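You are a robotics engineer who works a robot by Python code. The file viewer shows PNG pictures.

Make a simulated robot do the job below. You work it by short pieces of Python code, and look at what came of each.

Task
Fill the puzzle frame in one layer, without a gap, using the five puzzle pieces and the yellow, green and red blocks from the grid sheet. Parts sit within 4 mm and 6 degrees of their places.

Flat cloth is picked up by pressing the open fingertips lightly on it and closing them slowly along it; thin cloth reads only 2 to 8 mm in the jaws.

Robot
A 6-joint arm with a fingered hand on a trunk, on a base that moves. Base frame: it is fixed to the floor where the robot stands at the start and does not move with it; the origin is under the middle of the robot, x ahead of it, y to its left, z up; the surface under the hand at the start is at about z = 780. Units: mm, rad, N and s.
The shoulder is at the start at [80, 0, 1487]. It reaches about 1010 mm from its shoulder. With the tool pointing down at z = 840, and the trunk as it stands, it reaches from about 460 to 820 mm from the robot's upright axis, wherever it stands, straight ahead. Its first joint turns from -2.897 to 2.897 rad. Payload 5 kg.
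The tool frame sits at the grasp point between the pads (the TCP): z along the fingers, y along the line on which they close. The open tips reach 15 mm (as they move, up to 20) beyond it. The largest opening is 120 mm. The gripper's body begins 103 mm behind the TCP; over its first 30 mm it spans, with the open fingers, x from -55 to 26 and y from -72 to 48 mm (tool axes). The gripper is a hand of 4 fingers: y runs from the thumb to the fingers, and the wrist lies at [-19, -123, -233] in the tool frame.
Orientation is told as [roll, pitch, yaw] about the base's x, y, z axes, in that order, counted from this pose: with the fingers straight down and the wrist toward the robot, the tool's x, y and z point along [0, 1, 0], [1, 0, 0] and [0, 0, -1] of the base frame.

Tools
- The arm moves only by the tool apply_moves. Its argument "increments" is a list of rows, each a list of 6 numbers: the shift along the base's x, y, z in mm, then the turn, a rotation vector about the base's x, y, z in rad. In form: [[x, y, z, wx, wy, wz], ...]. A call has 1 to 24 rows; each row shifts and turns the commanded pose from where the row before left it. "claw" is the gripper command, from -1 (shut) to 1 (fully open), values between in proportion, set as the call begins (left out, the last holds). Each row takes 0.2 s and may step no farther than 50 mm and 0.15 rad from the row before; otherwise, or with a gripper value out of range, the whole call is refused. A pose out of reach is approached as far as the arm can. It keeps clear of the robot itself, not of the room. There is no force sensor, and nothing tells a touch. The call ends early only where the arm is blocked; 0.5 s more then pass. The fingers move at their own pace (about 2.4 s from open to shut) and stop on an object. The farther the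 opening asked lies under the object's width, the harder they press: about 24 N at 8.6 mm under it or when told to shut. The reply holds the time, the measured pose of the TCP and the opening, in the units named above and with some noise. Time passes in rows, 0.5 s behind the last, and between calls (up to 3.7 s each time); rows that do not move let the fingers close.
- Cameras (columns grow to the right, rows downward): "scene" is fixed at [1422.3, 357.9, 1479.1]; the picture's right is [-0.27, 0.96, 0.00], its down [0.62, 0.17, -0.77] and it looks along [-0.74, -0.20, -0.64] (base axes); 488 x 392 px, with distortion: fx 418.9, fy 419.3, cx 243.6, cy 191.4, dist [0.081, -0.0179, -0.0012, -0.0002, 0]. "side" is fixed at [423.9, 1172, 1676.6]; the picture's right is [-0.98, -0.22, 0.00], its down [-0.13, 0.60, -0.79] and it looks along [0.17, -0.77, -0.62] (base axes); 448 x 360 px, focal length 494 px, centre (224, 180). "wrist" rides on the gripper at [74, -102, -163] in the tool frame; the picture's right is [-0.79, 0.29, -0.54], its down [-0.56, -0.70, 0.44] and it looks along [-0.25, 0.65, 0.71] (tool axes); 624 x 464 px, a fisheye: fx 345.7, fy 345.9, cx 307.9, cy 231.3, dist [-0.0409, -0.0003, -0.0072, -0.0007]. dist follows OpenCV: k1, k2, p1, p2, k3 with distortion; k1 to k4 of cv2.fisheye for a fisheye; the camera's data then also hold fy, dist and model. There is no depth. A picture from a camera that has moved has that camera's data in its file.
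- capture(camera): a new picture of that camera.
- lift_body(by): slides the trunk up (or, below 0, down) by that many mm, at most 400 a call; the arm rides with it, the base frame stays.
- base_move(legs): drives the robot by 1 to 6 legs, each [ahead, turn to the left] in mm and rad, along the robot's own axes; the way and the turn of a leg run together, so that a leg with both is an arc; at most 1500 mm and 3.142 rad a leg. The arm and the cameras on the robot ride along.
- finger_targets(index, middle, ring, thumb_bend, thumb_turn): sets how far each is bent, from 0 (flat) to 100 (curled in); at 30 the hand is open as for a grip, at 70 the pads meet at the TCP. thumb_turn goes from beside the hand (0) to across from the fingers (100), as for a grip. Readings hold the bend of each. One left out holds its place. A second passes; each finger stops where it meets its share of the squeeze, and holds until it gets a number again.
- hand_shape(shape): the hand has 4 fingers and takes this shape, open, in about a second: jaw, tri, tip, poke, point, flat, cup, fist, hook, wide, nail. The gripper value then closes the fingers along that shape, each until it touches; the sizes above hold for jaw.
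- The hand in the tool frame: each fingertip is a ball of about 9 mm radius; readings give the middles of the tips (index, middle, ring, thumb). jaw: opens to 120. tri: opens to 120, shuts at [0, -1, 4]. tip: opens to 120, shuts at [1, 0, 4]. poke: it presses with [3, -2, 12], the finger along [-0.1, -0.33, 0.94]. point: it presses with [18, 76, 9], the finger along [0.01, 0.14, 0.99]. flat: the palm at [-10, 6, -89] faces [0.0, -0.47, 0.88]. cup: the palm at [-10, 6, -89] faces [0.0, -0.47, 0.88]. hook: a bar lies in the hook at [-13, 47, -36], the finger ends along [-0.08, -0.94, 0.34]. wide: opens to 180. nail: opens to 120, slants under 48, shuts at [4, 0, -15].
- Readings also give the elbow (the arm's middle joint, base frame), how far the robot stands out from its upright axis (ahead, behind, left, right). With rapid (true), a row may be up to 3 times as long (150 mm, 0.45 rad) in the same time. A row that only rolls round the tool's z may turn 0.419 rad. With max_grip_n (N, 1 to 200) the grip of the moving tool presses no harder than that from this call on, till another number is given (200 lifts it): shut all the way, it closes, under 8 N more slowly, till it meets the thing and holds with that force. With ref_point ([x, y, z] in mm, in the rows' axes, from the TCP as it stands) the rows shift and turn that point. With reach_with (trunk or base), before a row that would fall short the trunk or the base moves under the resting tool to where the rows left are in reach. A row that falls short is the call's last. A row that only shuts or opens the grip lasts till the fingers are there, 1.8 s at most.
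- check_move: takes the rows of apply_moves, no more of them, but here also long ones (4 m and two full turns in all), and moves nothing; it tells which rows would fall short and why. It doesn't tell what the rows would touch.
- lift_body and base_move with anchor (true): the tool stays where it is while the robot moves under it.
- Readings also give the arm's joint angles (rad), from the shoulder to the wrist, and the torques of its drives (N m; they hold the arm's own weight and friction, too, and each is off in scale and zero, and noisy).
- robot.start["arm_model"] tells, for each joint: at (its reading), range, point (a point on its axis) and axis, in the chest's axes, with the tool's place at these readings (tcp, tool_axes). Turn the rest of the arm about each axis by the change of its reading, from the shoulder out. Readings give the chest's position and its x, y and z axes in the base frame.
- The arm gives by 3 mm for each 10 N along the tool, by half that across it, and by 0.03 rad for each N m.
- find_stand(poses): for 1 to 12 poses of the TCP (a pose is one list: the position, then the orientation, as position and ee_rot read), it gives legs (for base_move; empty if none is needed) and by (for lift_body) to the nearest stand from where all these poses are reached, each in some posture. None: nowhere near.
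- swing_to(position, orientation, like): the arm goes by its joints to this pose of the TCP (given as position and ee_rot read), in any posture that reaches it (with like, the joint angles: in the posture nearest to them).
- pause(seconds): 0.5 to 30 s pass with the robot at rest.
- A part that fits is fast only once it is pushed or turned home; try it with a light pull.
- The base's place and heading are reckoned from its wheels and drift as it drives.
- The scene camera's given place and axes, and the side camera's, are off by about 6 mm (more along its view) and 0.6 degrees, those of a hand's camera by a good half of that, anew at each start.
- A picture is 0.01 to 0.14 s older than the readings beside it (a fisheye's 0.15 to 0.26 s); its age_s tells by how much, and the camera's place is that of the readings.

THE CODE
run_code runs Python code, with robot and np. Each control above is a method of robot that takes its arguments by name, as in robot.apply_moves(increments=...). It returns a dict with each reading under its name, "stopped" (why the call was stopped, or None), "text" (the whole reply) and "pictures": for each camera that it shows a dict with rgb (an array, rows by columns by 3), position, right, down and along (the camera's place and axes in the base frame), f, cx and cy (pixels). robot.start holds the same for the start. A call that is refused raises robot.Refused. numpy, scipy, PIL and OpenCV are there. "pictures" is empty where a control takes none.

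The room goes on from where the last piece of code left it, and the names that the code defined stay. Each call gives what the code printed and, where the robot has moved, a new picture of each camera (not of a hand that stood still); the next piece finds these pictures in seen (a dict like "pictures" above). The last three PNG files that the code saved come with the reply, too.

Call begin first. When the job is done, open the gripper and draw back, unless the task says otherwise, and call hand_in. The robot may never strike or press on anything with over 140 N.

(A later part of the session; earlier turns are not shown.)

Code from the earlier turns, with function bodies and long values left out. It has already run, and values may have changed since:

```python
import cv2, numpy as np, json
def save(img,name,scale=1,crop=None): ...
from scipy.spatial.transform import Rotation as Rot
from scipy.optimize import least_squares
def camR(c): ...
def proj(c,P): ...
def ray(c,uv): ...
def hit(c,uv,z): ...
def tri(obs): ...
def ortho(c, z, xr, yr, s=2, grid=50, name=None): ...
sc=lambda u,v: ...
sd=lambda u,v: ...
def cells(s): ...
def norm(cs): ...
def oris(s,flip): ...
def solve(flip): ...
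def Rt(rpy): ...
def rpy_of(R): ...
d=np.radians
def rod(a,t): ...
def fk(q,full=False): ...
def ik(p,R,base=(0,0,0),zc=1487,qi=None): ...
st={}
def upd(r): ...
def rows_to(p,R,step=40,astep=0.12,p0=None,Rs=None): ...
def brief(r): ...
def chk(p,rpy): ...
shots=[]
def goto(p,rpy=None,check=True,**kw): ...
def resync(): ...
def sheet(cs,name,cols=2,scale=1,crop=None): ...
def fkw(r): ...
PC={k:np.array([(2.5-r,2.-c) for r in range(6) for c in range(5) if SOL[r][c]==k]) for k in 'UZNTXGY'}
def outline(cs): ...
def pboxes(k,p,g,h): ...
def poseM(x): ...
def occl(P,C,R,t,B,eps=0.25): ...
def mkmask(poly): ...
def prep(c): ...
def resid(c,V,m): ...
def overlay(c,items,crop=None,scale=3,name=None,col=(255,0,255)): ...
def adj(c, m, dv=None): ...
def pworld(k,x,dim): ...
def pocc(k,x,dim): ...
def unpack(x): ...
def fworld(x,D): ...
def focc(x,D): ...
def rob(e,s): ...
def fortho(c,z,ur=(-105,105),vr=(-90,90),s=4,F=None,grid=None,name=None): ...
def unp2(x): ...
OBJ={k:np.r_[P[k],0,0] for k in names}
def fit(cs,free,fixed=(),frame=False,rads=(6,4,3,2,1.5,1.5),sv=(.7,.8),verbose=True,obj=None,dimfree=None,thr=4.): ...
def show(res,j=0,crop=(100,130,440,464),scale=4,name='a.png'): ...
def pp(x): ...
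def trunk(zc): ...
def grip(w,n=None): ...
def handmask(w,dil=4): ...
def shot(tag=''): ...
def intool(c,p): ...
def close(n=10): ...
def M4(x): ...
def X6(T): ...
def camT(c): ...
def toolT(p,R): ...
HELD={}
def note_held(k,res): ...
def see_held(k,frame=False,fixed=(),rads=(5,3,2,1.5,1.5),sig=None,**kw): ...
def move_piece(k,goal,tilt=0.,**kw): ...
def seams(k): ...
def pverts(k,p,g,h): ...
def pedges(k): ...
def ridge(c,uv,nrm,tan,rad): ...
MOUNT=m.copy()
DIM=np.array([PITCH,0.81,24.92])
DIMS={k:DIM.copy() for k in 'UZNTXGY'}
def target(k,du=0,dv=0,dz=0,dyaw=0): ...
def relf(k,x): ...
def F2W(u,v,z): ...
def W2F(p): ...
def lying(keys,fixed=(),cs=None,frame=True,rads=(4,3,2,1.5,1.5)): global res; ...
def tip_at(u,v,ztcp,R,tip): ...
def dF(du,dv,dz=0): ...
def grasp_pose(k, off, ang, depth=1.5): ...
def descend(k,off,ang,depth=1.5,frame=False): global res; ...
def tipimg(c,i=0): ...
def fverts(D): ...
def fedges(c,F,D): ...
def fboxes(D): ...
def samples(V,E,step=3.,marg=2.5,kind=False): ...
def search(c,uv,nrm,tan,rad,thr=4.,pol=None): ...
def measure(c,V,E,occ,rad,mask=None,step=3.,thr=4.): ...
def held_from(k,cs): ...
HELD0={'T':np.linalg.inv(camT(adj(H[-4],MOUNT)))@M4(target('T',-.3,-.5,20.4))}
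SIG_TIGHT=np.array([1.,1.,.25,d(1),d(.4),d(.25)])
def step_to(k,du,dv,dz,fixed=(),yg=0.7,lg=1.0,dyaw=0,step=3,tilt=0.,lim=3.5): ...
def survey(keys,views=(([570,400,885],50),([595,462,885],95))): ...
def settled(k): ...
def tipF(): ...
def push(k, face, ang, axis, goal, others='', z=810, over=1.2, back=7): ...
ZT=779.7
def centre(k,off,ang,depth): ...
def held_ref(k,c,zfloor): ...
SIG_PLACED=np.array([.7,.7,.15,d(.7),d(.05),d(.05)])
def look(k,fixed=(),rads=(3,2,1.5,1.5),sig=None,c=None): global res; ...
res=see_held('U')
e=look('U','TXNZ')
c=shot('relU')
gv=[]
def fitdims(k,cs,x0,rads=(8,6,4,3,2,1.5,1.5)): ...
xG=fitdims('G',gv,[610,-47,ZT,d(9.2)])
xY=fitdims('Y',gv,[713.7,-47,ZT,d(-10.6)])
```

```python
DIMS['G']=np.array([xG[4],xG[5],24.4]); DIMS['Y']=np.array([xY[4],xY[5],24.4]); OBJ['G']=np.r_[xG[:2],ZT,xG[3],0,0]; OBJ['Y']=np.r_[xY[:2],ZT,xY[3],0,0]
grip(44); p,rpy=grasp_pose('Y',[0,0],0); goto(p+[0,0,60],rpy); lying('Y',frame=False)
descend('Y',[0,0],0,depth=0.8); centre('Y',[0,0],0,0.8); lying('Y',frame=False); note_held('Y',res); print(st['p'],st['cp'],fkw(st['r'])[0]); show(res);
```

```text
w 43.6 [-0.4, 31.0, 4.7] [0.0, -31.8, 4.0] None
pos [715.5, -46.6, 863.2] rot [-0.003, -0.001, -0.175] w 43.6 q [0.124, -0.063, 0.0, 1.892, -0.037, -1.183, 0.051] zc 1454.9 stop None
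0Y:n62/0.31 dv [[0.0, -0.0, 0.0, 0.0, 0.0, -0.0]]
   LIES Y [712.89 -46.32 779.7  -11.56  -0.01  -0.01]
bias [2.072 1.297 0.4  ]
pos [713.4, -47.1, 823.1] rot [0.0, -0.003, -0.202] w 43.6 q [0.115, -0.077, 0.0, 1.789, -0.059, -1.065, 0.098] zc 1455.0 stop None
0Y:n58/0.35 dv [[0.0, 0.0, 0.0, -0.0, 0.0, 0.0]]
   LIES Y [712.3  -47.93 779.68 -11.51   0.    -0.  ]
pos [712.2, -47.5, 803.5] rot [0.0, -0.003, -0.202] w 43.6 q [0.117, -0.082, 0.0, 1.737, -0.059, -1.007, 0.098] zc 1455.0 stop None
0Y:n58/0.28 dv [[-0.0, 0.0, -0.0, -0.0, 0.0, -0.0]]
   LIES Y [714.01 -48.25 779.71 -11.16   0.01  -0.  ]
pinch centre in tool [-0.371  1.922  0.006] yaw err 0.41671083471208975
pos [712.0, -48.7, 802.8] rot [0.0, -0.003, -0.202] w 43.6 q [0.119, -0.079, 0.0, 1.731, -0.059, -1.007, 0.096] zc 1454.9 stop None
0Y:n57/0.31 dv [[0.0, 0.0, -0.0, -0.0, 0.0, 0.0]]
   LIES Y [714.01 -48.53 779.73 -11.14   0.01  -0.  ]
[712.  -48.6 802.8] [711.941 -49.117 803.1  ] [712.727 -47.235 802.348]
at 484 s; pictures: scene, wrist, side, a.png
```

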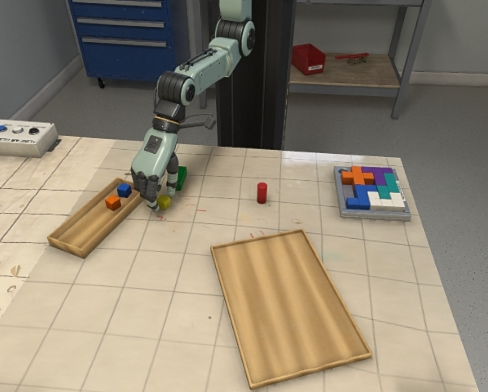

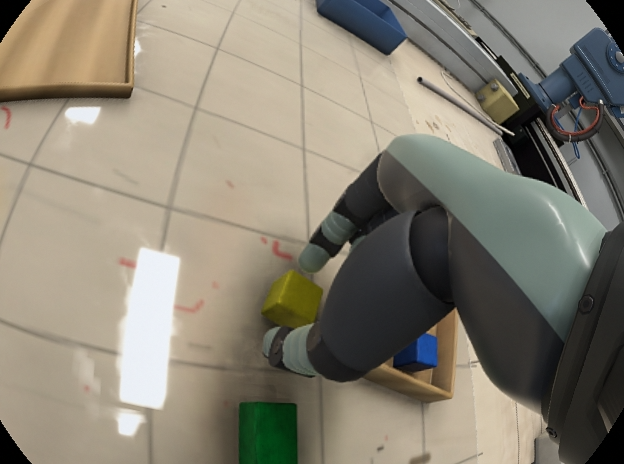

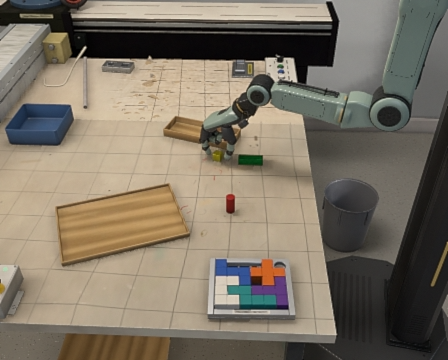

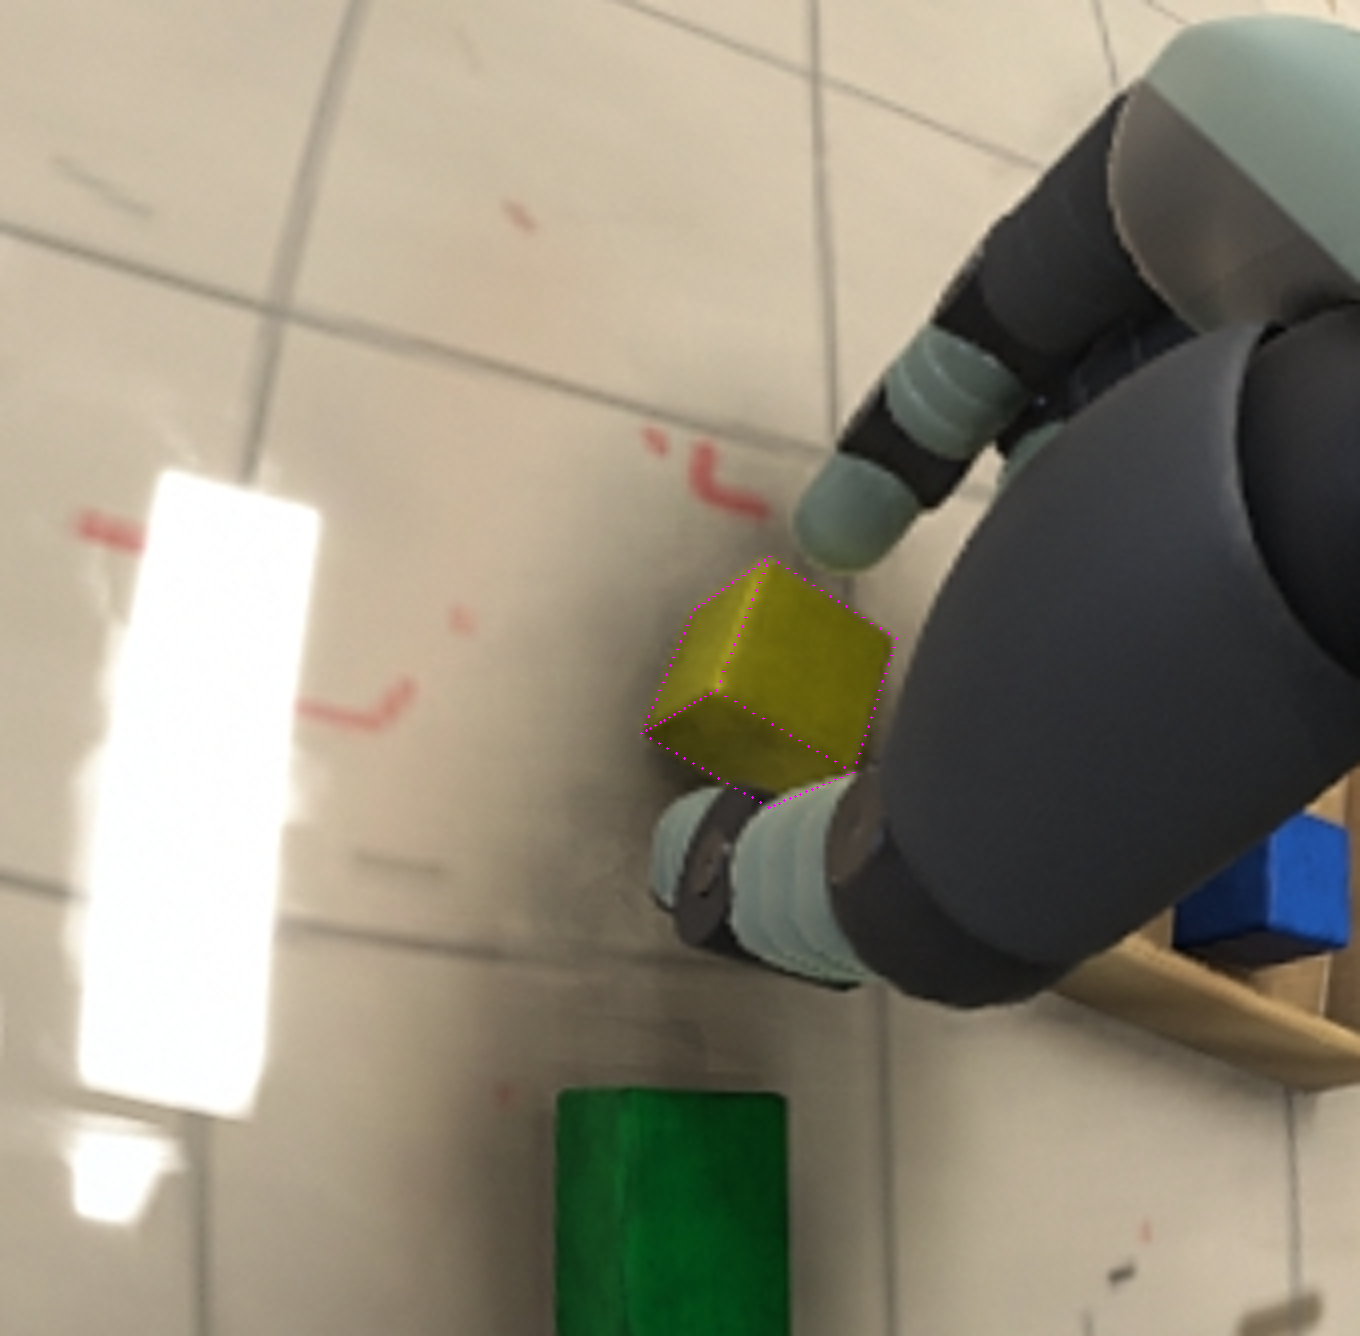

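```python
goto(st['cp']+st['R']@[0,1.5,-.5],step=2); lying('Y',frame=False); note_held('Y',res)
close(8); res=see_held('Y',sig=np.array([5,5,.4,d(5),d(.5),d(.5)])); held_ref('Y',shots[-1],ZT)
goto(st['cp']+[0,0,12],step=4); res=see_held('Y',sig=SIG_TIGHT)
goto(st['cp']+[0,0,75],step=15); res=see_held('Y',sig=SIG_TIGHT)
goto([720,200,890],[0,0,d(45)],step=25); goto([620,400,885],[0,0,d(100)],step=25)
SIG_Y=np.array([1.5,1.5,.25,d(2.5),d(.5),d(.5)]); SIG_TIGHT0=SIG_TIGHT.copy(); SIG_TIGHT=SIG_Y
res=see_held('Y',sig=SIG_Y); print(pp(X6(np.linalg.inv(HELD0['Y'])@HELD['Y'])))
OBJ['Y']=X6(camT(adj(shots[-1],MOUNT))@HELD0['Y'])
move_piece('Y',target('Y',dz=50),step=25); e=look('Y','TXNZU')
e=step_to('Y',-.5,-.4,32,'TXNZU',step=8); e=step_to('Y',-.5,-.4,28,'TXNZU',lg=.8); show(res,crop=(120,140,420,440));
```

```text
pos [713.6, -49.0, 804.5] rot [0.0, -0.003, -0.202] w 43.6 q [0.12, -0.075, 0.0, 1.731, -0.058, -1.009, 0.094] zc 1455.0 stop None
0Y:n60/0.27 dv [[0.0, -0.0, 0.0, -0.0, 0.0, -0.0]]
   LIES Y [712.77 -47.59 779.69 -11.48   0.01  -0.  ]
w 21.7 [0.9, 19.2, 4.4] [-0.2, -20.8, 2.9] None
0Y:n45/0.39 dv [[-0.0, 0.0, 0.0, -0.0, -0.0, -0.0]]
Y [714.35 -47.9  779.57 -10.37   0.31   0.08] sd [0.34 0.26 0.38 0.56 0.41 0.48] slip [ 1.58  0.02 -0.02  1.11  0.28  0.15] w 21.7
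0Y:n45/0.41 dv [[0.0, -0.0, 0.0, -0.0, -0.0, 0.0]]
ref [714.07 -47.7  780.06 -10.43   0.12   0.02]
pos [713.4, -49.2, 813.7] rot [0.0, -0.003, -0.202] w 21.7 q [0.122, -0.077, 0.0, 1.766, -0.056, -1.04, 0.089] zc 1454.9 stop None
0Y:n45/0.37 dv [[-0.0, -0.0, 0.0, -0.0, -0.0, -0.0]]
Y [713.03 -48.17 791.81 -10.28   0.31   0.07] sd [0.25 0.2  0.24 0.47 0.34 0.25] slip [ 0.    0.06 -0.02  0.07  0.16  0.05] w 21.7
pos [714.4, -49.9, 892.9] rot [0.0, -0.005, -0.202] w 21.8 q [0.122, -0.052, 0.0, 1.965, -0.049, -1.264, 0.077] zc 1454.9 stop None
0Y:n46/0.36 dv [[-0.0, -0.0, 0.0, -0.0, -0.0, 0.0]]
Y [715.89 -48.73 867.75 -11.33   0.49  -0.03] sd [0.22 0.17 0.24 0.44 0.33 0.24] slip [ 0.    0.53 -0.05 -0.97  0.18  0.02] w 21.8
pos [720.8, 199.9, 887.9] rot [0.0, 0.001, 0.784] w 21.7 q [-0.243, 0.108, 0.0, 1.773, 0.325, -1.323, -0.531] zc 1455.1 stop None
pos [622.4, 398.7, 883.6] rot [-0.003, -0.003, 1.744] w 21.3 q [-0.592, 0.323, 0.0, 1.464, 0.586, -1.501, -1.11] zc 1455.1 stop None
0Y:n42/0.30 dv [[-0.0, 0.0, 0.0, 0.0, 0.0, 0.0]]
Y [622.22 398.64 859.18 101.1   -0.33   0.35] sd [0.14 0.28 0.24 0.72 0.49 0.41] slip [-0.13 -0.34 -0.01  1.07 -0.04  0.07] w 21.3
[-0.13  0.26 -0.08  0.17  0.3   0.14]
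pos [512.1, 438.2, 861.1] rot [-0.003, -0.001, 1.751] w 21.3 q [-0.803, 0.168, 0.0, 1.62, 0.518, -1.398, -0.939] zc 1455.2 stop None
0Y:n45/0.38 dv [[0.0, 0.0, 0.0, 0.0, -0.0, -0.0]]
   REL Y [-1.55  3.6  50.43  0.22 -0.12  0.08] in-hand [-0.11  0.36 -0.02  0.28  0.05 -0.08] w 21.3 dv [-1.3  1.5 -0.5 -0.1 -1.5  1.7] T[-0.   0.5  1. ] X[-0.2  1.1 -0.6] N[-0.8  1.   0.8] Z[-0.6  1.7  1.4] U[-1.3  1.4  0.5]
0Y:n44/0.32 dv [[0.0, 0.0, 0.0, -0.0, -0.0, -0.0]]
   REL Y [-0.09 -0.97 32.49  0.53 -0.29  0.07] in-hand [-0.08  0.31 -0.    0.56  0.01 -0.06] w 21.3 dv [-0.6  1.1 -1.1 -0.4 -1.4  0.7] T[ 0.4 -0.   0.4] X[-0.2  1.  -0.6] N[-0.8  1.2  1.1] Z[-0.5  1.6  1.4] U[-1.2  0.8  0.7]
   tcp [514.2, 432.8, 845.0] lag [ 2.5 -0.5  0. ] tq [-0.13, 13.06, 0.09, 9.24, 0.83, 0.77, 0.01]
0Y:n45/0.35 dv [[0.0, 0.0, -0.0, -0.0, -0.0, -0.0]]
   REL Y [ 0.02 -0.4  28.29 -0.15 -0.26 -0.07] in-hand [-0.06  0.33  0.    0.38  0.   -0.06] w 21.3 dv [-1.   0.9  0.2 -0.4 -1.2  0. ] T[ 0.3 -0.1  0.4] X[-0.3  1.  -0.6] N[-0.9  0.9  1. ] Z[-0.5  1.6  1.5] U[-1.1  1.1  0.8]
   tcp [513.3, 434.1, 840.0] lag [ 2.   0.4 -0.5] tq [-0.81, 12.76, 0.42, 9.76, 0.9, 0.57, 0.02]
at 502 s; pictures: scene, wrist, side, a.png
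```

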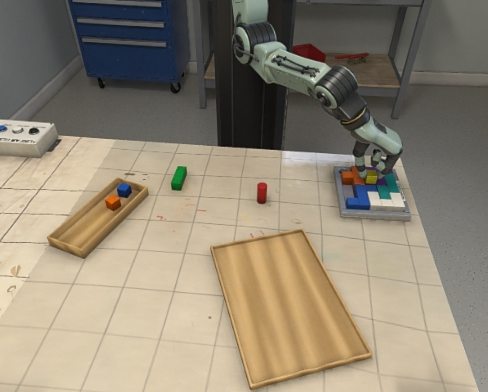

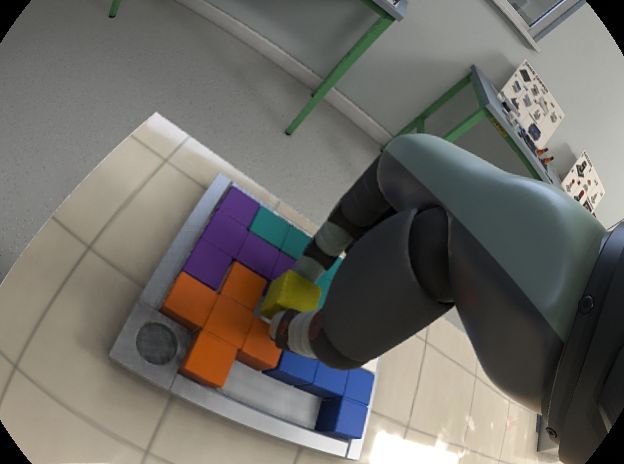

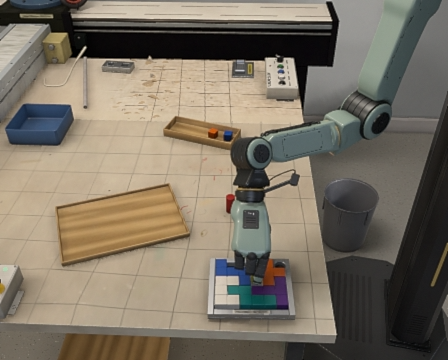

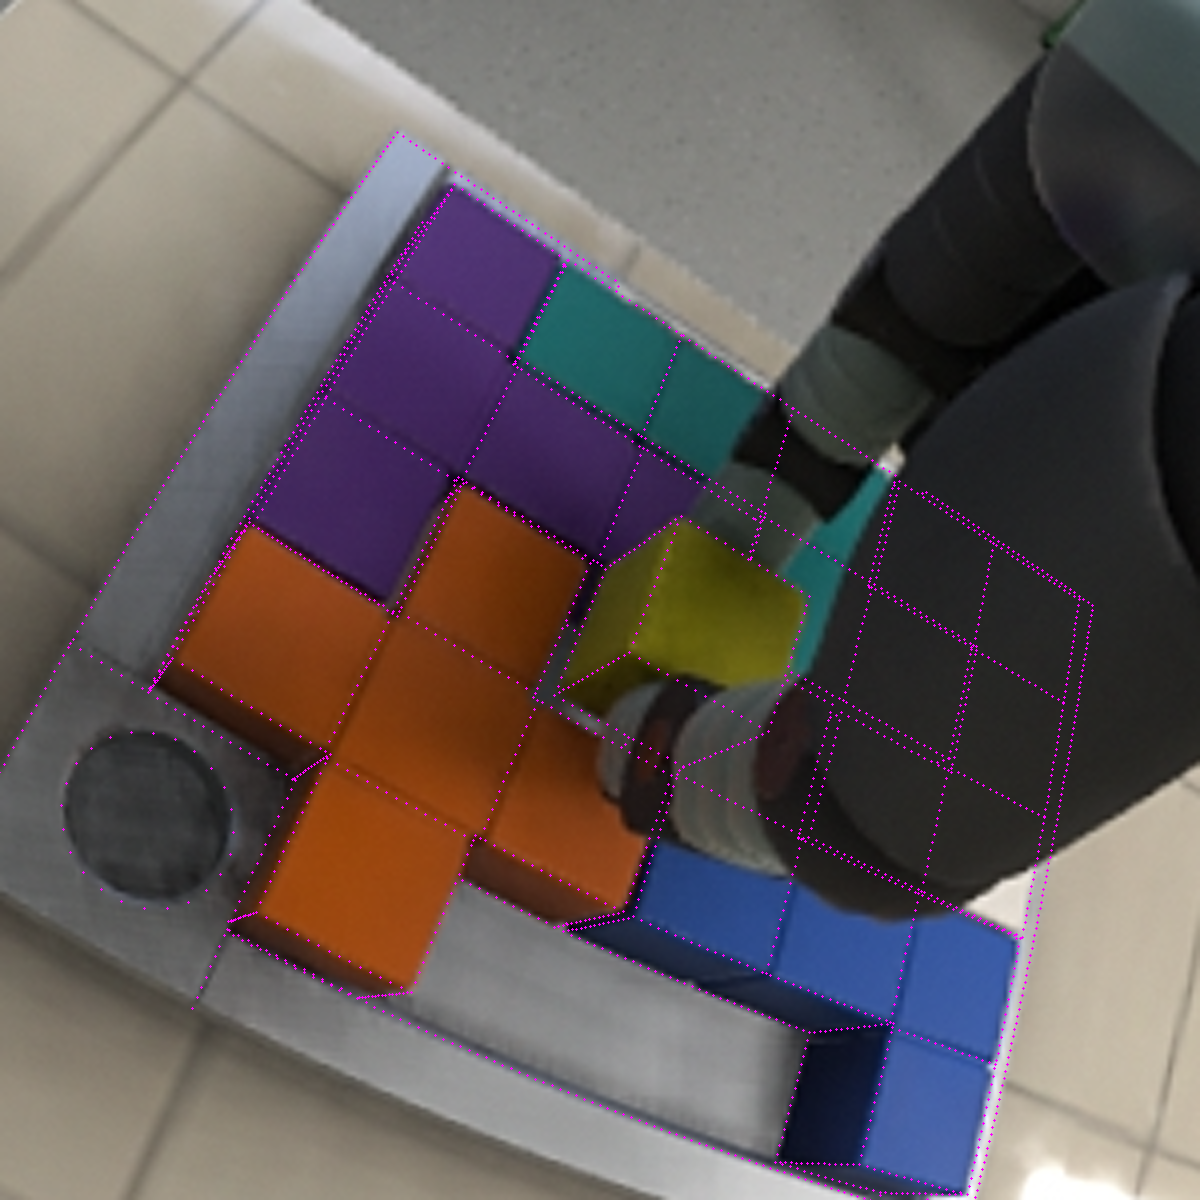

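```python
OBJ['T']=target('T',-.4,-.3); OBJ['X']=target('X',.1,-.15,0,-.75); OBJ['N']=target('N',-.4,-.1,0,1.0); OBJ['Z']=target('Z',-.3,.6,0,1.4)
def look(k,fixed=(),rads=(3,2,1.5,1.5),sig=None,c=None,frame=False):
    global res
    c=c or shot('held'+k); OBJ[k]=X6(camT(adj(c,MOUNT))@HELD0[k])
    r1=fit([c],{j:SIG_PLACED*[.3,.3,1,.5,1,1] for j in fixed},frame=frame,sv=(1,1),rads=rads,verbose=False); dv=r1['dv'][0]
    c2=dict(c); cc=r1['cc'][0]
    Rw=Rot.from_rotvec(dv[3:]/1000).as_matrix(); Rc=Rw@camR(c).T; c2['right'],c2['down'],c2['along']=Rc.T; c2['position']=cc['position']-Rc@MOUNT[:3]
    o=dict(r1['o']); o[k]=X6(camT(cc)@HELD0[k])
    res=fit([c2],{k:SIG_TIGHT if sig is None else sig},obj=o,sv=(.01,.01),rads=rads); OBJ[k]=res['o'][k]; res['keys']=[k]+list(fixed); res['frame']=True
    T=np.linalg.inv(HELD0[k])@np.linalg.inv(camT(res['cc'][0]))@M4(OBJ[k])
    e=relf(k,OBJ[k]); print('   REL',k,e.round(2),'in-hand',pp(X6(T)),'w',c['rd']['width'],'dv',dv.round(1),' '.join('%s%s'%(j,relf(j,o[j])[[0,1,3]].round(1)) for j in fixed)); return e
e=look('Y','TXNZ',c=shots[-1])
e=step_to('Y',-.5,-.3,27,'TXNZ',lg=.9); show(res,crop=(220,240,360,380),scale=8);
```

```text
0Y:n45/0.35 dv [[0.0, 0.0, -0.0, -0.0, -0.0, -0.0]]
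   REL Y [ 0.22 -1.64 28.8  -0.18 -0.22 -0.01] in-hand [-0.06  0.33  0.    0.38  0.   -0.06] w 21.3 dv [-0.4 -0.3  0.7 -0.  -0.1 -0.3] T[-0.4 -0.5  0.4] X[ 0.1 -0.  -0.7] N[-0.5  0.1  0.9] Z[-0.1  0.5  1.5]
0Y:n44/0.42 dv [[0.0, 0.0, 0.0, -0.0, 0.0, -0.0]]
   REL Y [-0.59 -1.71 26.62 -0.13 -0.09 -0.18] in-hand [ 0.01  0.21 -0.01  0.51 -0.22 -0.08] w 21.3 dv [-0.4  0.3 -1.3 -0.4 -0.3  0.3] T[-0.4 -0.4  0.2] X[ 0.1 -0.  -0.8] N[-0.5  0.1  0.8] Z[-0.2  0.4  1.4]
   tcp [513.0, 433.7, 837.4] lag [ 2.6 -1.  -1.3] tq [-0.41, 13.39, 0.08, 10.01, 0.8, 0.69, 0.11]
at 503 s; pictures: scene, wrist, side, a.png
```

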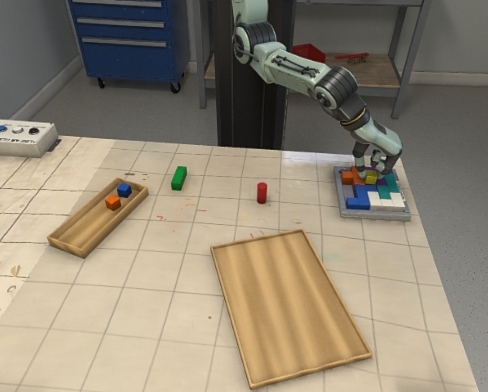

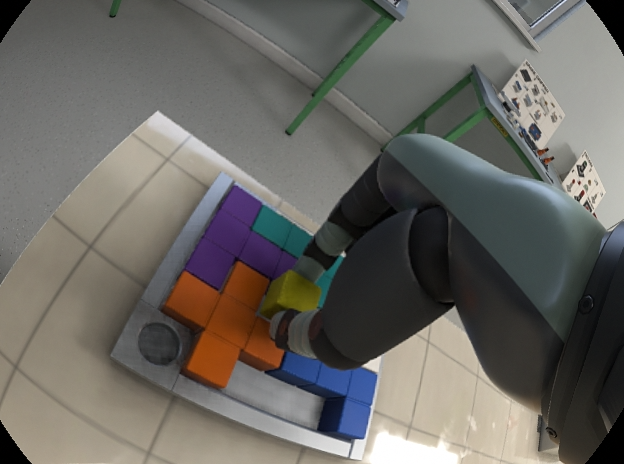

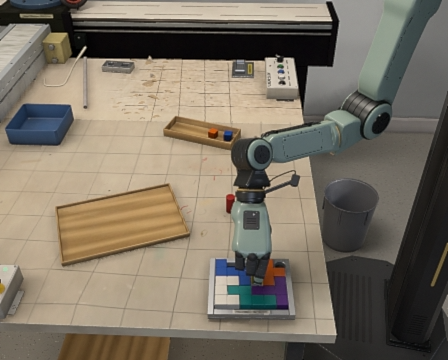

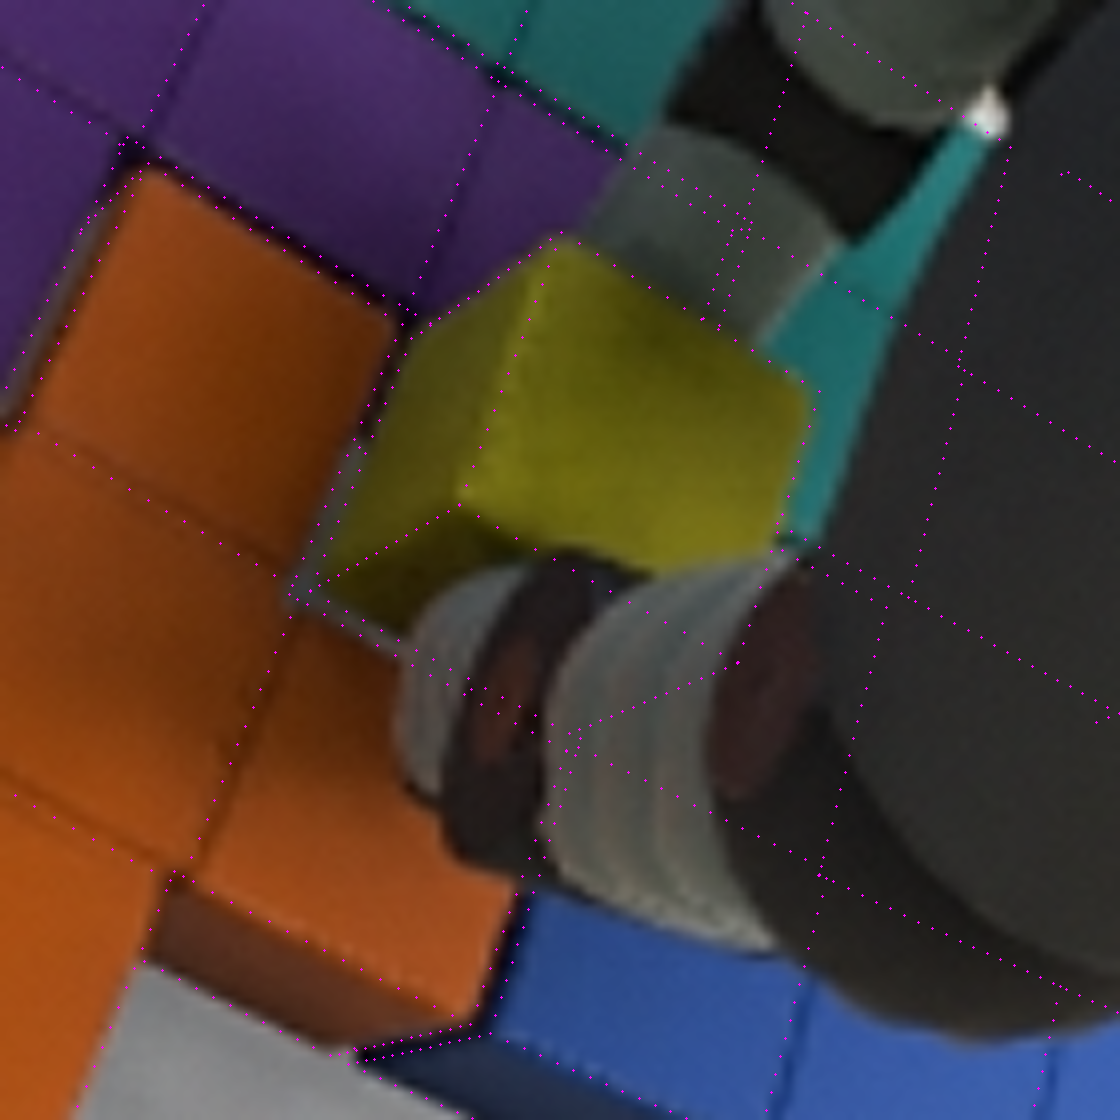

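```python
for i in range(3):
    e=step_to('Y',-.5,-.3,26.5,'TXNZ',lg=.8,yg=0)
    if abs(e[0]+.5)<.6 and abs(e[1]+.3)<.6: break
if abs(e[0]+.5)<.8 and abs(e[1]+.3)<.8 and abs(e[3])<2:
    e=step_to('Y',-.5,-.3,21.5,'TXNZ',lg=.4,yg=0,step=2); e=step_to('Y',-.5,-.3,17.5,'TXNZ',lg=.5,yg=0,step=2)
show(res,crop=(220,240,360,380),scale=8);
```

```text
0Y:n45/0.30 dv [[0.0, 0.0, 0.0, -0.0, -0.0, -0.0]]
   REL Y [-1.41 -0.82 26.85 -1.42 -0.33  0.02] in-hand [ 0.06  0.64 -0.01 -0.79 -0.07 -0.07] w 21.3 dv [-0.  -0.   1.3  0.4 -0.4  0.7] T[-0.1 -0.2 -0.1] X[-0.1 -0.1 -0.8] N[-0.6  0.1  0.9] Z[-0.3  0.3  1.4]
   tcp [512.1, 434.6, 837.1] lag [ 1.8 -1.2 -1.5] tq [-0.34, 12.64, 0.21, 9.8, 0.9, 0.74, 0.18]
0Y:n45/0.31 dv [[0.0, 0.0, 0.0, -0.0, -0.0, -0.0]]
   REL Y [-1.15  0.54 26.29 -2.03 -0.16  0.04] in-hand [ 0.03  0.71 -0.   -1.38 -0.11 -0.08] w 21.3 dv [-0.1  0.2 -0.3 -0.3 -0.6  0.3] T[-0.3 -0.4  0.2] X[ 0.1 -0.  -0.8] N[-0.4  0.1  0.8] Z[-0.3  0.4  1.4]
   tcp [513.0, 435.6, 837.6] lag [ 2.1 -0.8 -0.6] tq [-0.79, 13.17, -0.01, 9.21, 0.85, 0.74, 0.03]
0Y:n44/0.34 dv [[0.0, -0.0, -0.0, -0.0, -0.0, -0.0]]
   REL Y [ 0.45 -0.17 26.16 -0.21 -0.37  0.13] in-hand [ 0.11  0.28  0.02  0.41 -0.    0.08] w 22.6 dv [-0.3 -0.7  0.8 -0.2 -0.5  0.1] T[-0.3 -0.4  0.2] X[ 0.1  0.  -0.8] N[-0.5  0.1  0.8] Z[-0.3  0.4  1.3]
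   tcp [514.2, 435.2, 838.1] lag [ 2.6 -0.6 -0.3] tq [-0.36, 13.15, -0.1, 9.64, 0.85, 0.65, 0.05]
at 506 s; pictures: scene, wrist, side, a.png
```

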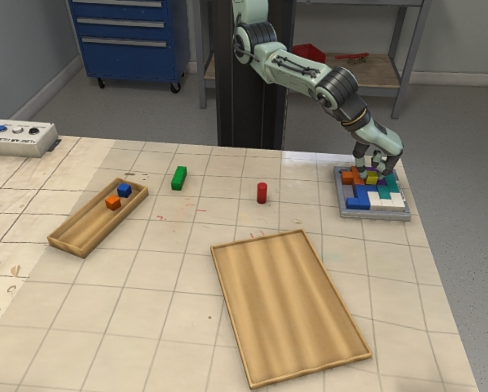

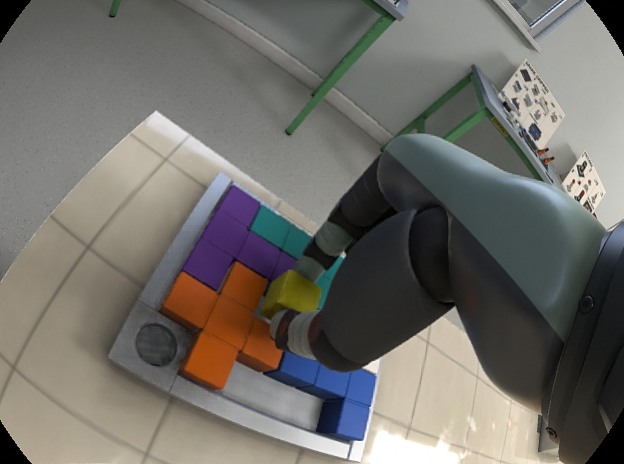

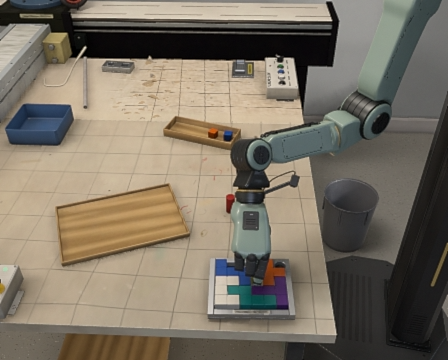

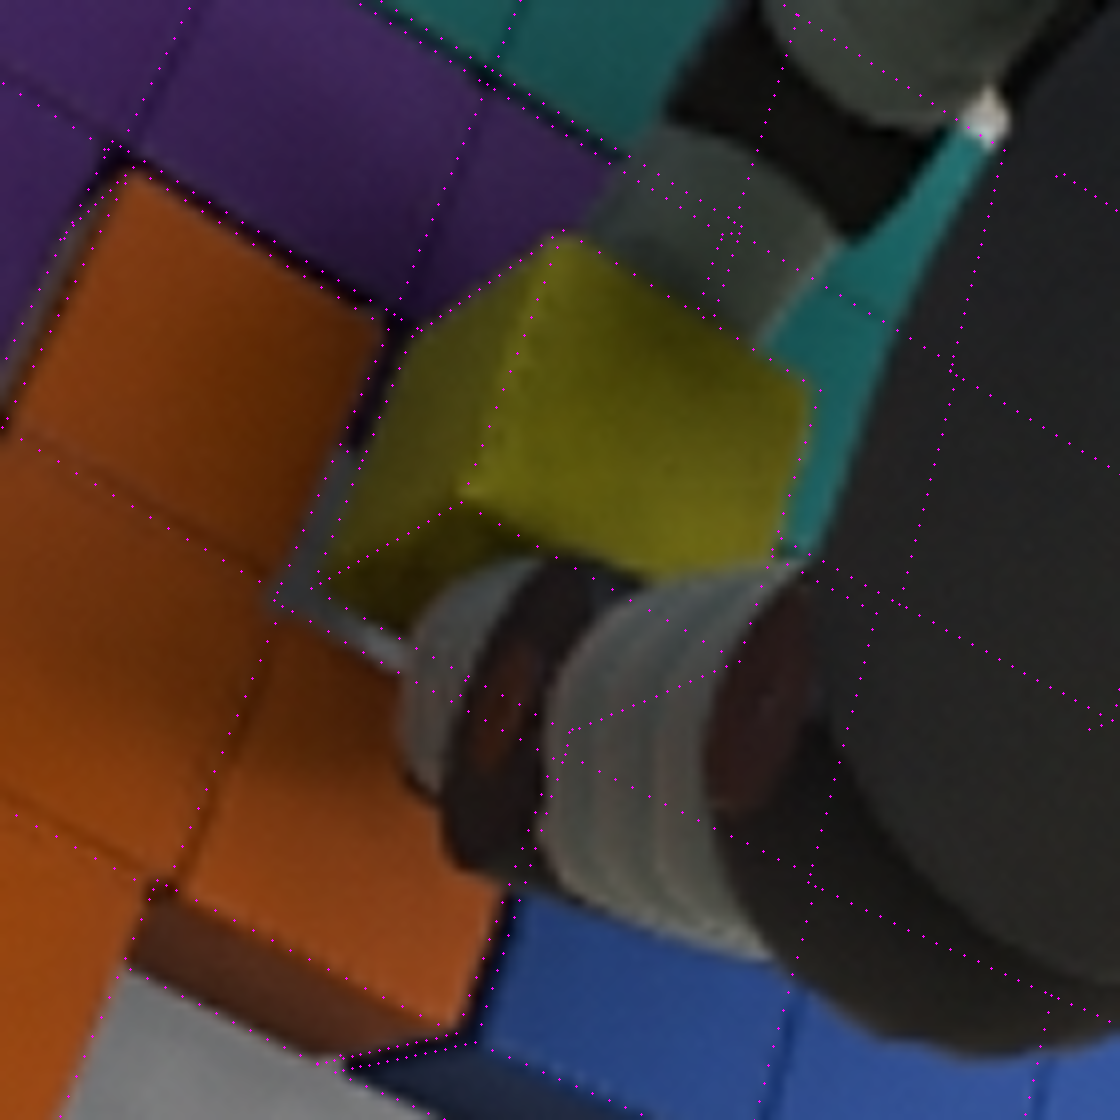

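```python
e=step_to('Y',-.5,-.3,25.8,'TXNZ',lg=.55,yg=0)
if abs(e[0]+.5)<.9 and abs(e[1]+.3)<.9 and abs(e[3])<2.2:
    e=step_to('Y',-.5,-.3,21.5,'TXNZ',lg=.3,yg=0,step=2); 
    if e[2]<23: e=step_to('Y',-.5,-.3,17.5,'TXNZ',lg=.4,yg=0,step=2)
show(res,crop=(220,240,360,380),scale=8);
```

```text
0Y:n44/0.27 dv [[0.0, -0.0, -0.0, -0.0, 0.0, -0.0]]
   REL Y [-0.32  0.06 26.   -0.19 -0.28  0.07] in-hand [ 0.14  0.18  0.01  0.46 -0.05 -0.02] w 22.6 dv [-0.5 -0.6 -0.4 -0.5 -0.4  0.2] T[-0.3 -0.6  0. ] X[ 0.1  0.1 -0.7] N[-0.4  0.1  0.8] Z[-0.3  0.5  1.3]
   tcp [512.8, 435.4, 837.9] lag [ 1.7 -0.3 -0.2] tq [0.08, 13.37, 0.46, 9.28, 0.86, 0.62, 0.1]
0Y:n47/0.33 dv [[0.0, -0.0, -0.0, -0.0, 0.0, -0.0]]
   REL Y [-0.62 -0.12 21.89 -0.69 -0.25  0.05] in-hand [ 0.24  0.24  0.02 -0.12 -0.05  0.01] w 22.6 dv [-0.7  0.3  0.2  0.4 -0.2  0.3] T[-0.4 -0.2  0. ] X[ 0.1 -0.2 -0.7] N[-0.5  0.   0.8] Z[-0.2  0.3  1.5]
   tcp [512.8, 436.4, 832.9] lag [ 1.8  0.9 -0.7] tq [-0.59, 13.07, 0.24, 9.77, 0.86, 0.74, 0.14]
0Y:n33/0.43 dv [[0.0, 0.0, -0.0, -0.0, 0.0, -0.0]]
   REL Y [-0.49  0.23 18.22 -0.38 -0.03 -0.22] in-hand [-0.13  0.31  0.04  0.21 -0.18 -0.07] w 22.9 dv [-0.2 -0.   0.7 -0.1 -0.4 -0.1] T[-0.1 -0.3  0.8] X[-0.1 -0.1 -0.8] N[-0.6  0.   0.9] Z[-0.2  0.4  1.6]
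   tcp [512.2, 434.9, 830.0] lag [ 1.1 -0.6  0.8] tq [-0.34, 12.08, 0.08, 8.37, 0.54, 0.57, 0.01]
at 510 s; pictures: scene, wrist, side, a.png
```

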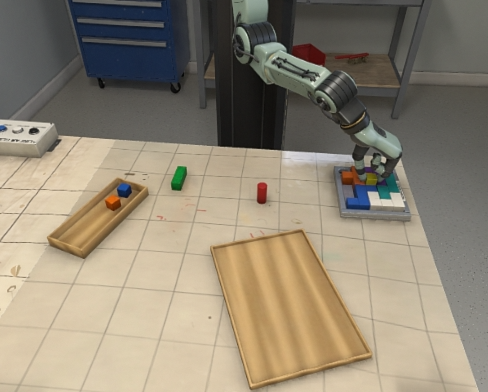

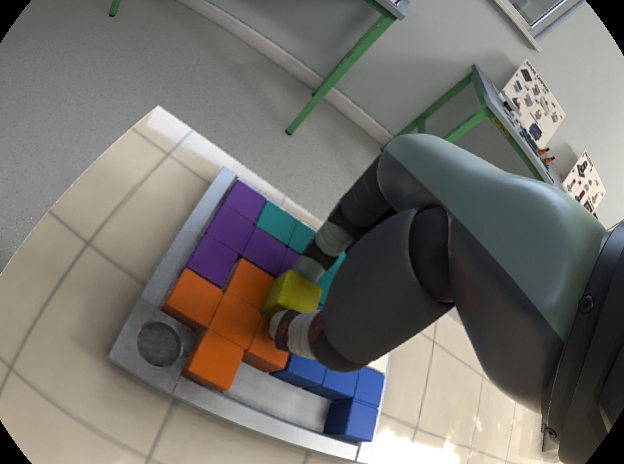

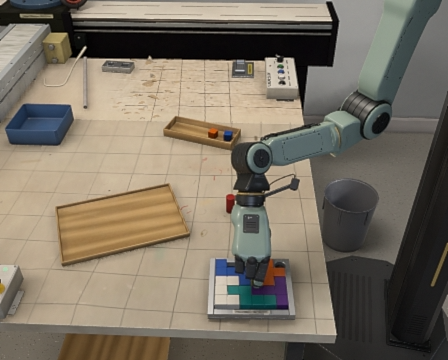

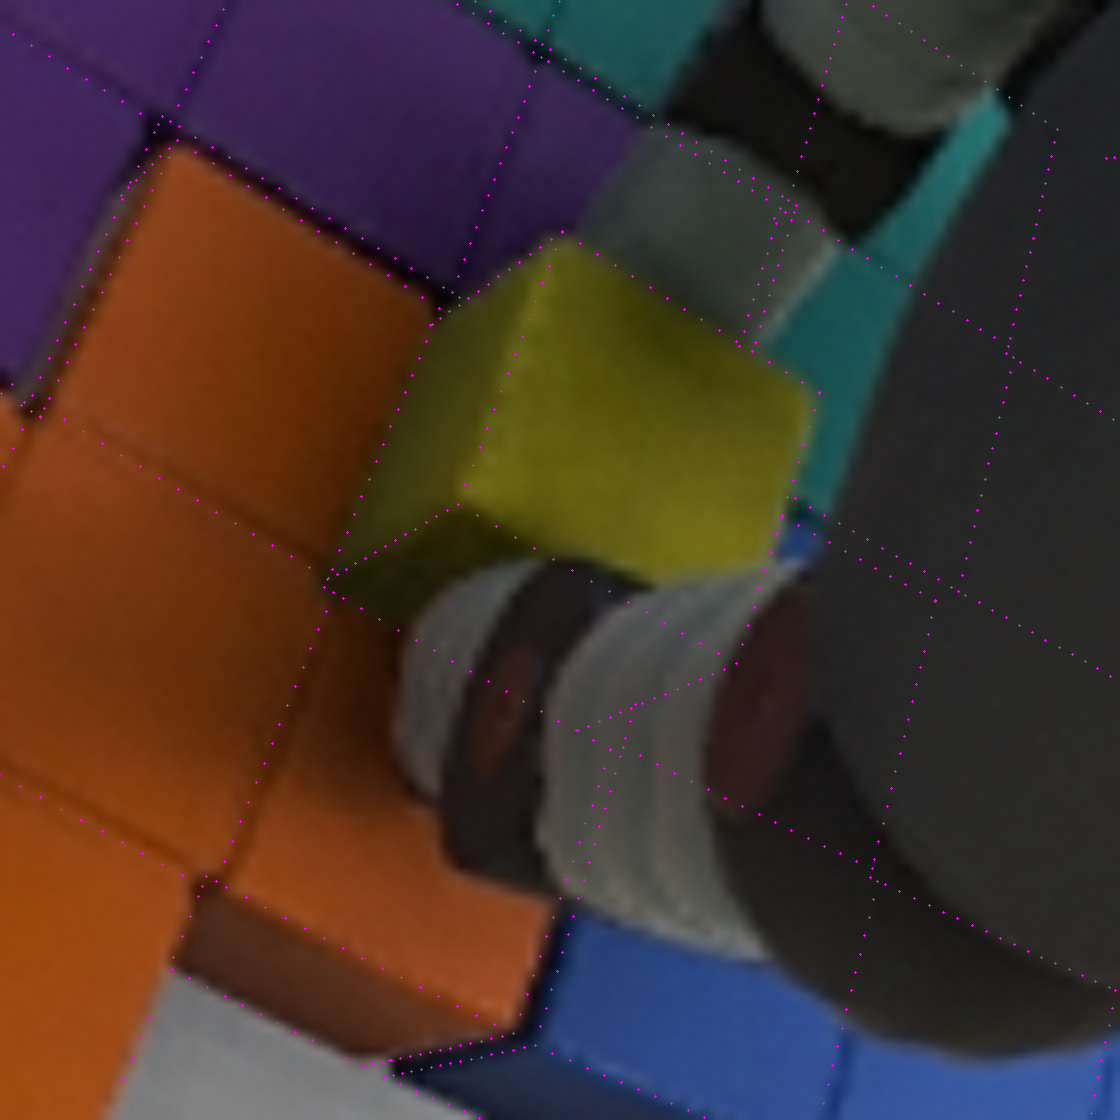

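```python
goto(st['cp']+[0,0,1.6],step=1); print(st['r']['joint torques']); grip(37); settled('Y')
c=shot('relY'); save(c['rgb'],'b.png',4,(150,170,400,420))
goto(st['cp']+[0,0,20],step=5); goto(st['cp']+[0,0,30],step=20); grip(100); survey('TXNZUY')
```

```text
pos [512.3, 435.0, 830.1] rot [-0.002, -0.001, 1.743] w 22.9 q [-0.798, 0.159, 0.0, 1.534, 0.531, -1.314, -0.984] zc 1454.8 stop None
[-0.15, 12.97, 0.34, 9.47, 0.73, 0.53, 0.1]
w 34.6 [0.7, 26.8, 5.8] [-0.6, -28.1, 3.7] None
pos [512.4, 435.8, 850.4] rot [-0.004, -0.001, 1.748] w 33.8 q [-0.796, 0.164, 0.0, 1.59, 0.525, -1.368, -0.962] zc 1454.8 stop None
pos [513.0, 435.2, 880.8] rot [-0.004, -0.001, 1.748] w 33.8 q [-0.796, 0.171, 0.0, 1.67, 0.518, -1.445, -0.918] zc 1454.8 stop None
w 99.3 [-0.2, 59.4, 4.8] [-0.4, -58.7, 3.2] None
0T:n141/0.63 0X:n129/0.48 0N:n174/0.60 0Z:n155/0.79 0U:n174/0.33 0Y:n40/0.38 0F:n258/0.17 1T:n180/0.57 1X:n152/0.42 1N:n165/0.52 1Z:n184/0.71 1U:n168/0.33 1Y:n39/0.31 1F:n230/0.61 dv [[-0.0, 0.8, -0.1, -0.1, -0.2, -0.5], [0.2, 1.2, -0.1, 0.1, -0.8, 1.3]]
   LIES T [ 0.34 -1.17  0.83 -0.3   0.06 -0.  ]
   LIES X [ 0.02  0.07 -0.27 -0.54 -0.03 -0.  ]
   LIES N [-0.21 -0.12  0.04  1.21 -0.07 -0.06]
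   LIES Z [-0.7   0.86  0.28  1.64 -0.04  0.03]
   LIES U [-1.06  0.42 -0.18  0.71 -0.05  0.02]
   LIES Y [ 0.17  0.75 -0.06  0.09 -0.01  0.  ]
at 523 s; pictures: scene, wrist, side, b.png, a.png
```

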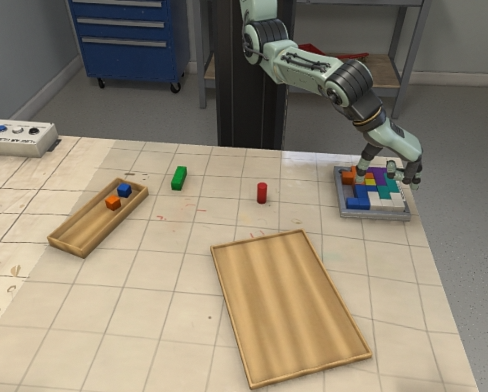

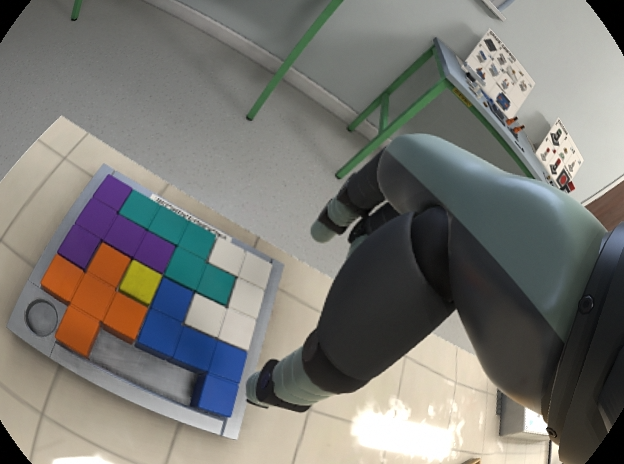

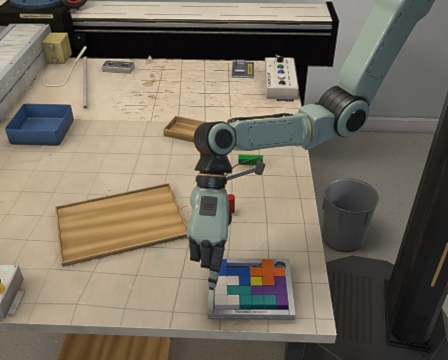

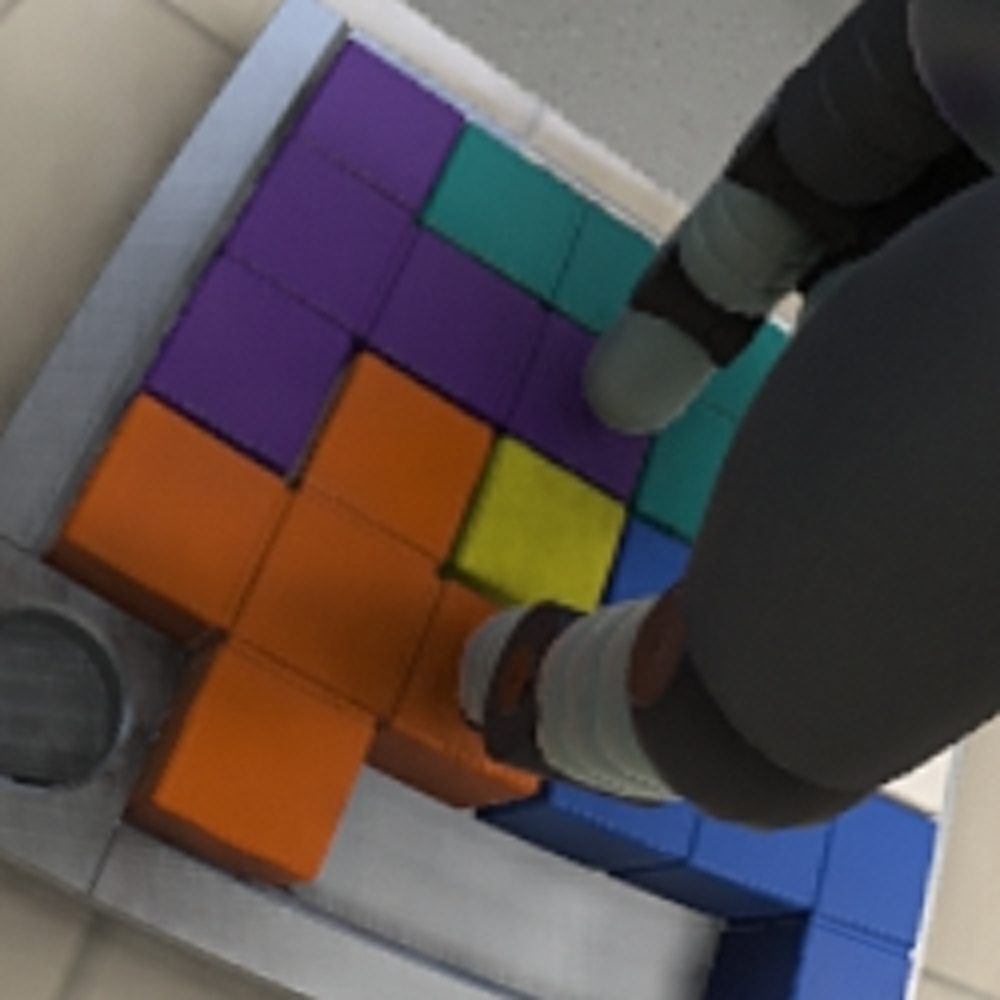

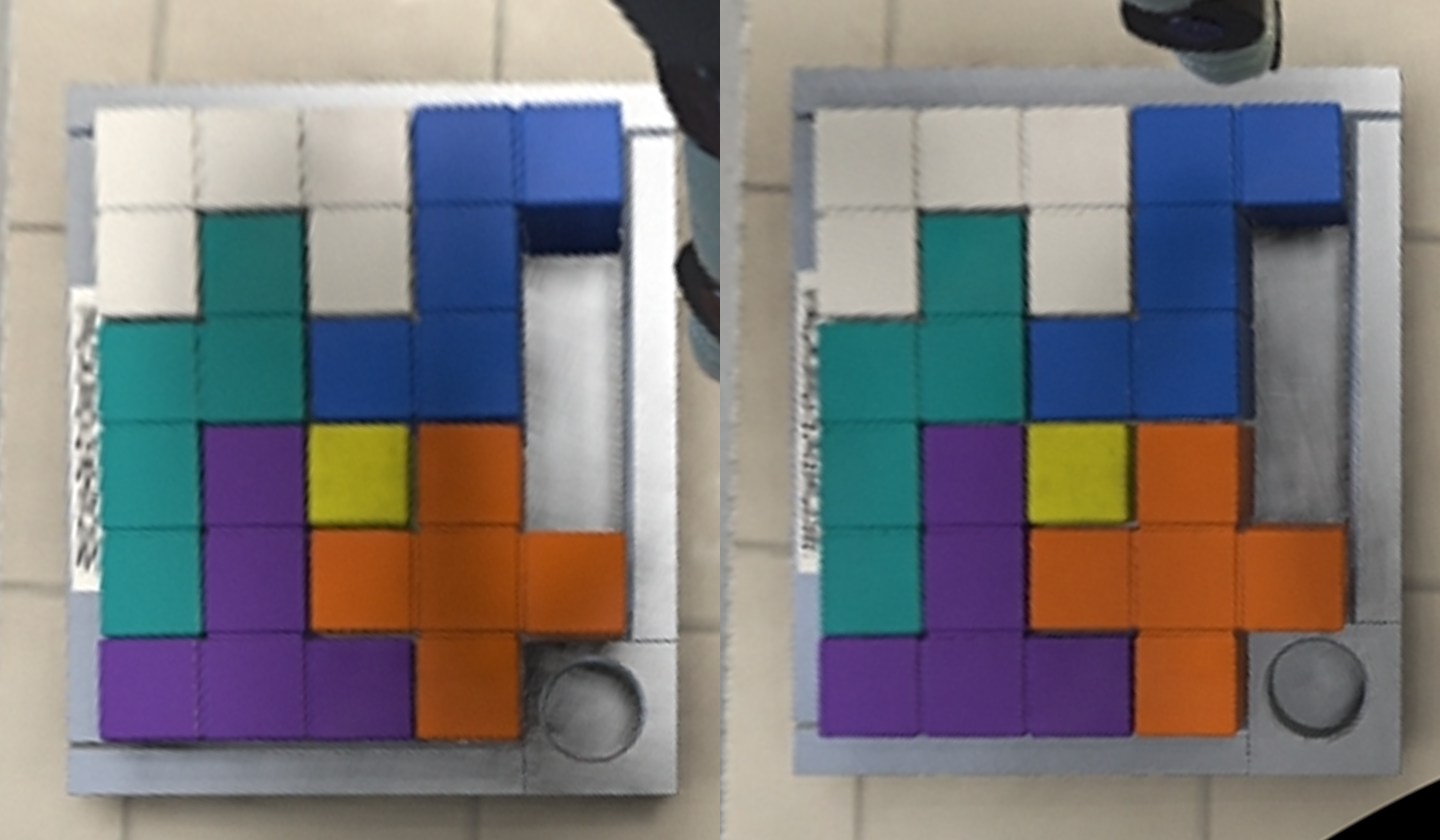

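```python
OBJ['T']=target('T',-.4,-.3); SIG_TIGHT=SIG_TIGHT0.copy()
goto([700,250,900],[0,0,d(50)],quiet=True); goto([680,-40,880],[0,0,d(9.4)])
p,rpy=grasp_pose('G',[0,0],0)
for dz in (50,0): print(chk(p+[0,0,dz],rpy)[:400])
```

```text
pos [682.8, -39.6, 878.8] rot [-0.003, -0.004, 0.159] w 99.3 q [0.234, -0.106, 0.0, 1.984, 0.243, -1.274, -0.393] zc 1454.7 stop None
every row is in reach
fingertips at the last pose, as now bent (base frame): [[672.0, -39.0, 847.0], [611.0, -61.0, 907.0], [611.0, -82.0, 918.0], [554.0, -58.0, 848.0]]
every row is in reach
fingertips at the last pose, as now bent (base frame): [[672.0, -39.0, 797.0], [611.0, -61.0, 857.0], [611.0, -82.0, 868.0], [554.0, -58.0, 798.0]]
at 527 s; pictures: scene, wrist, side
```

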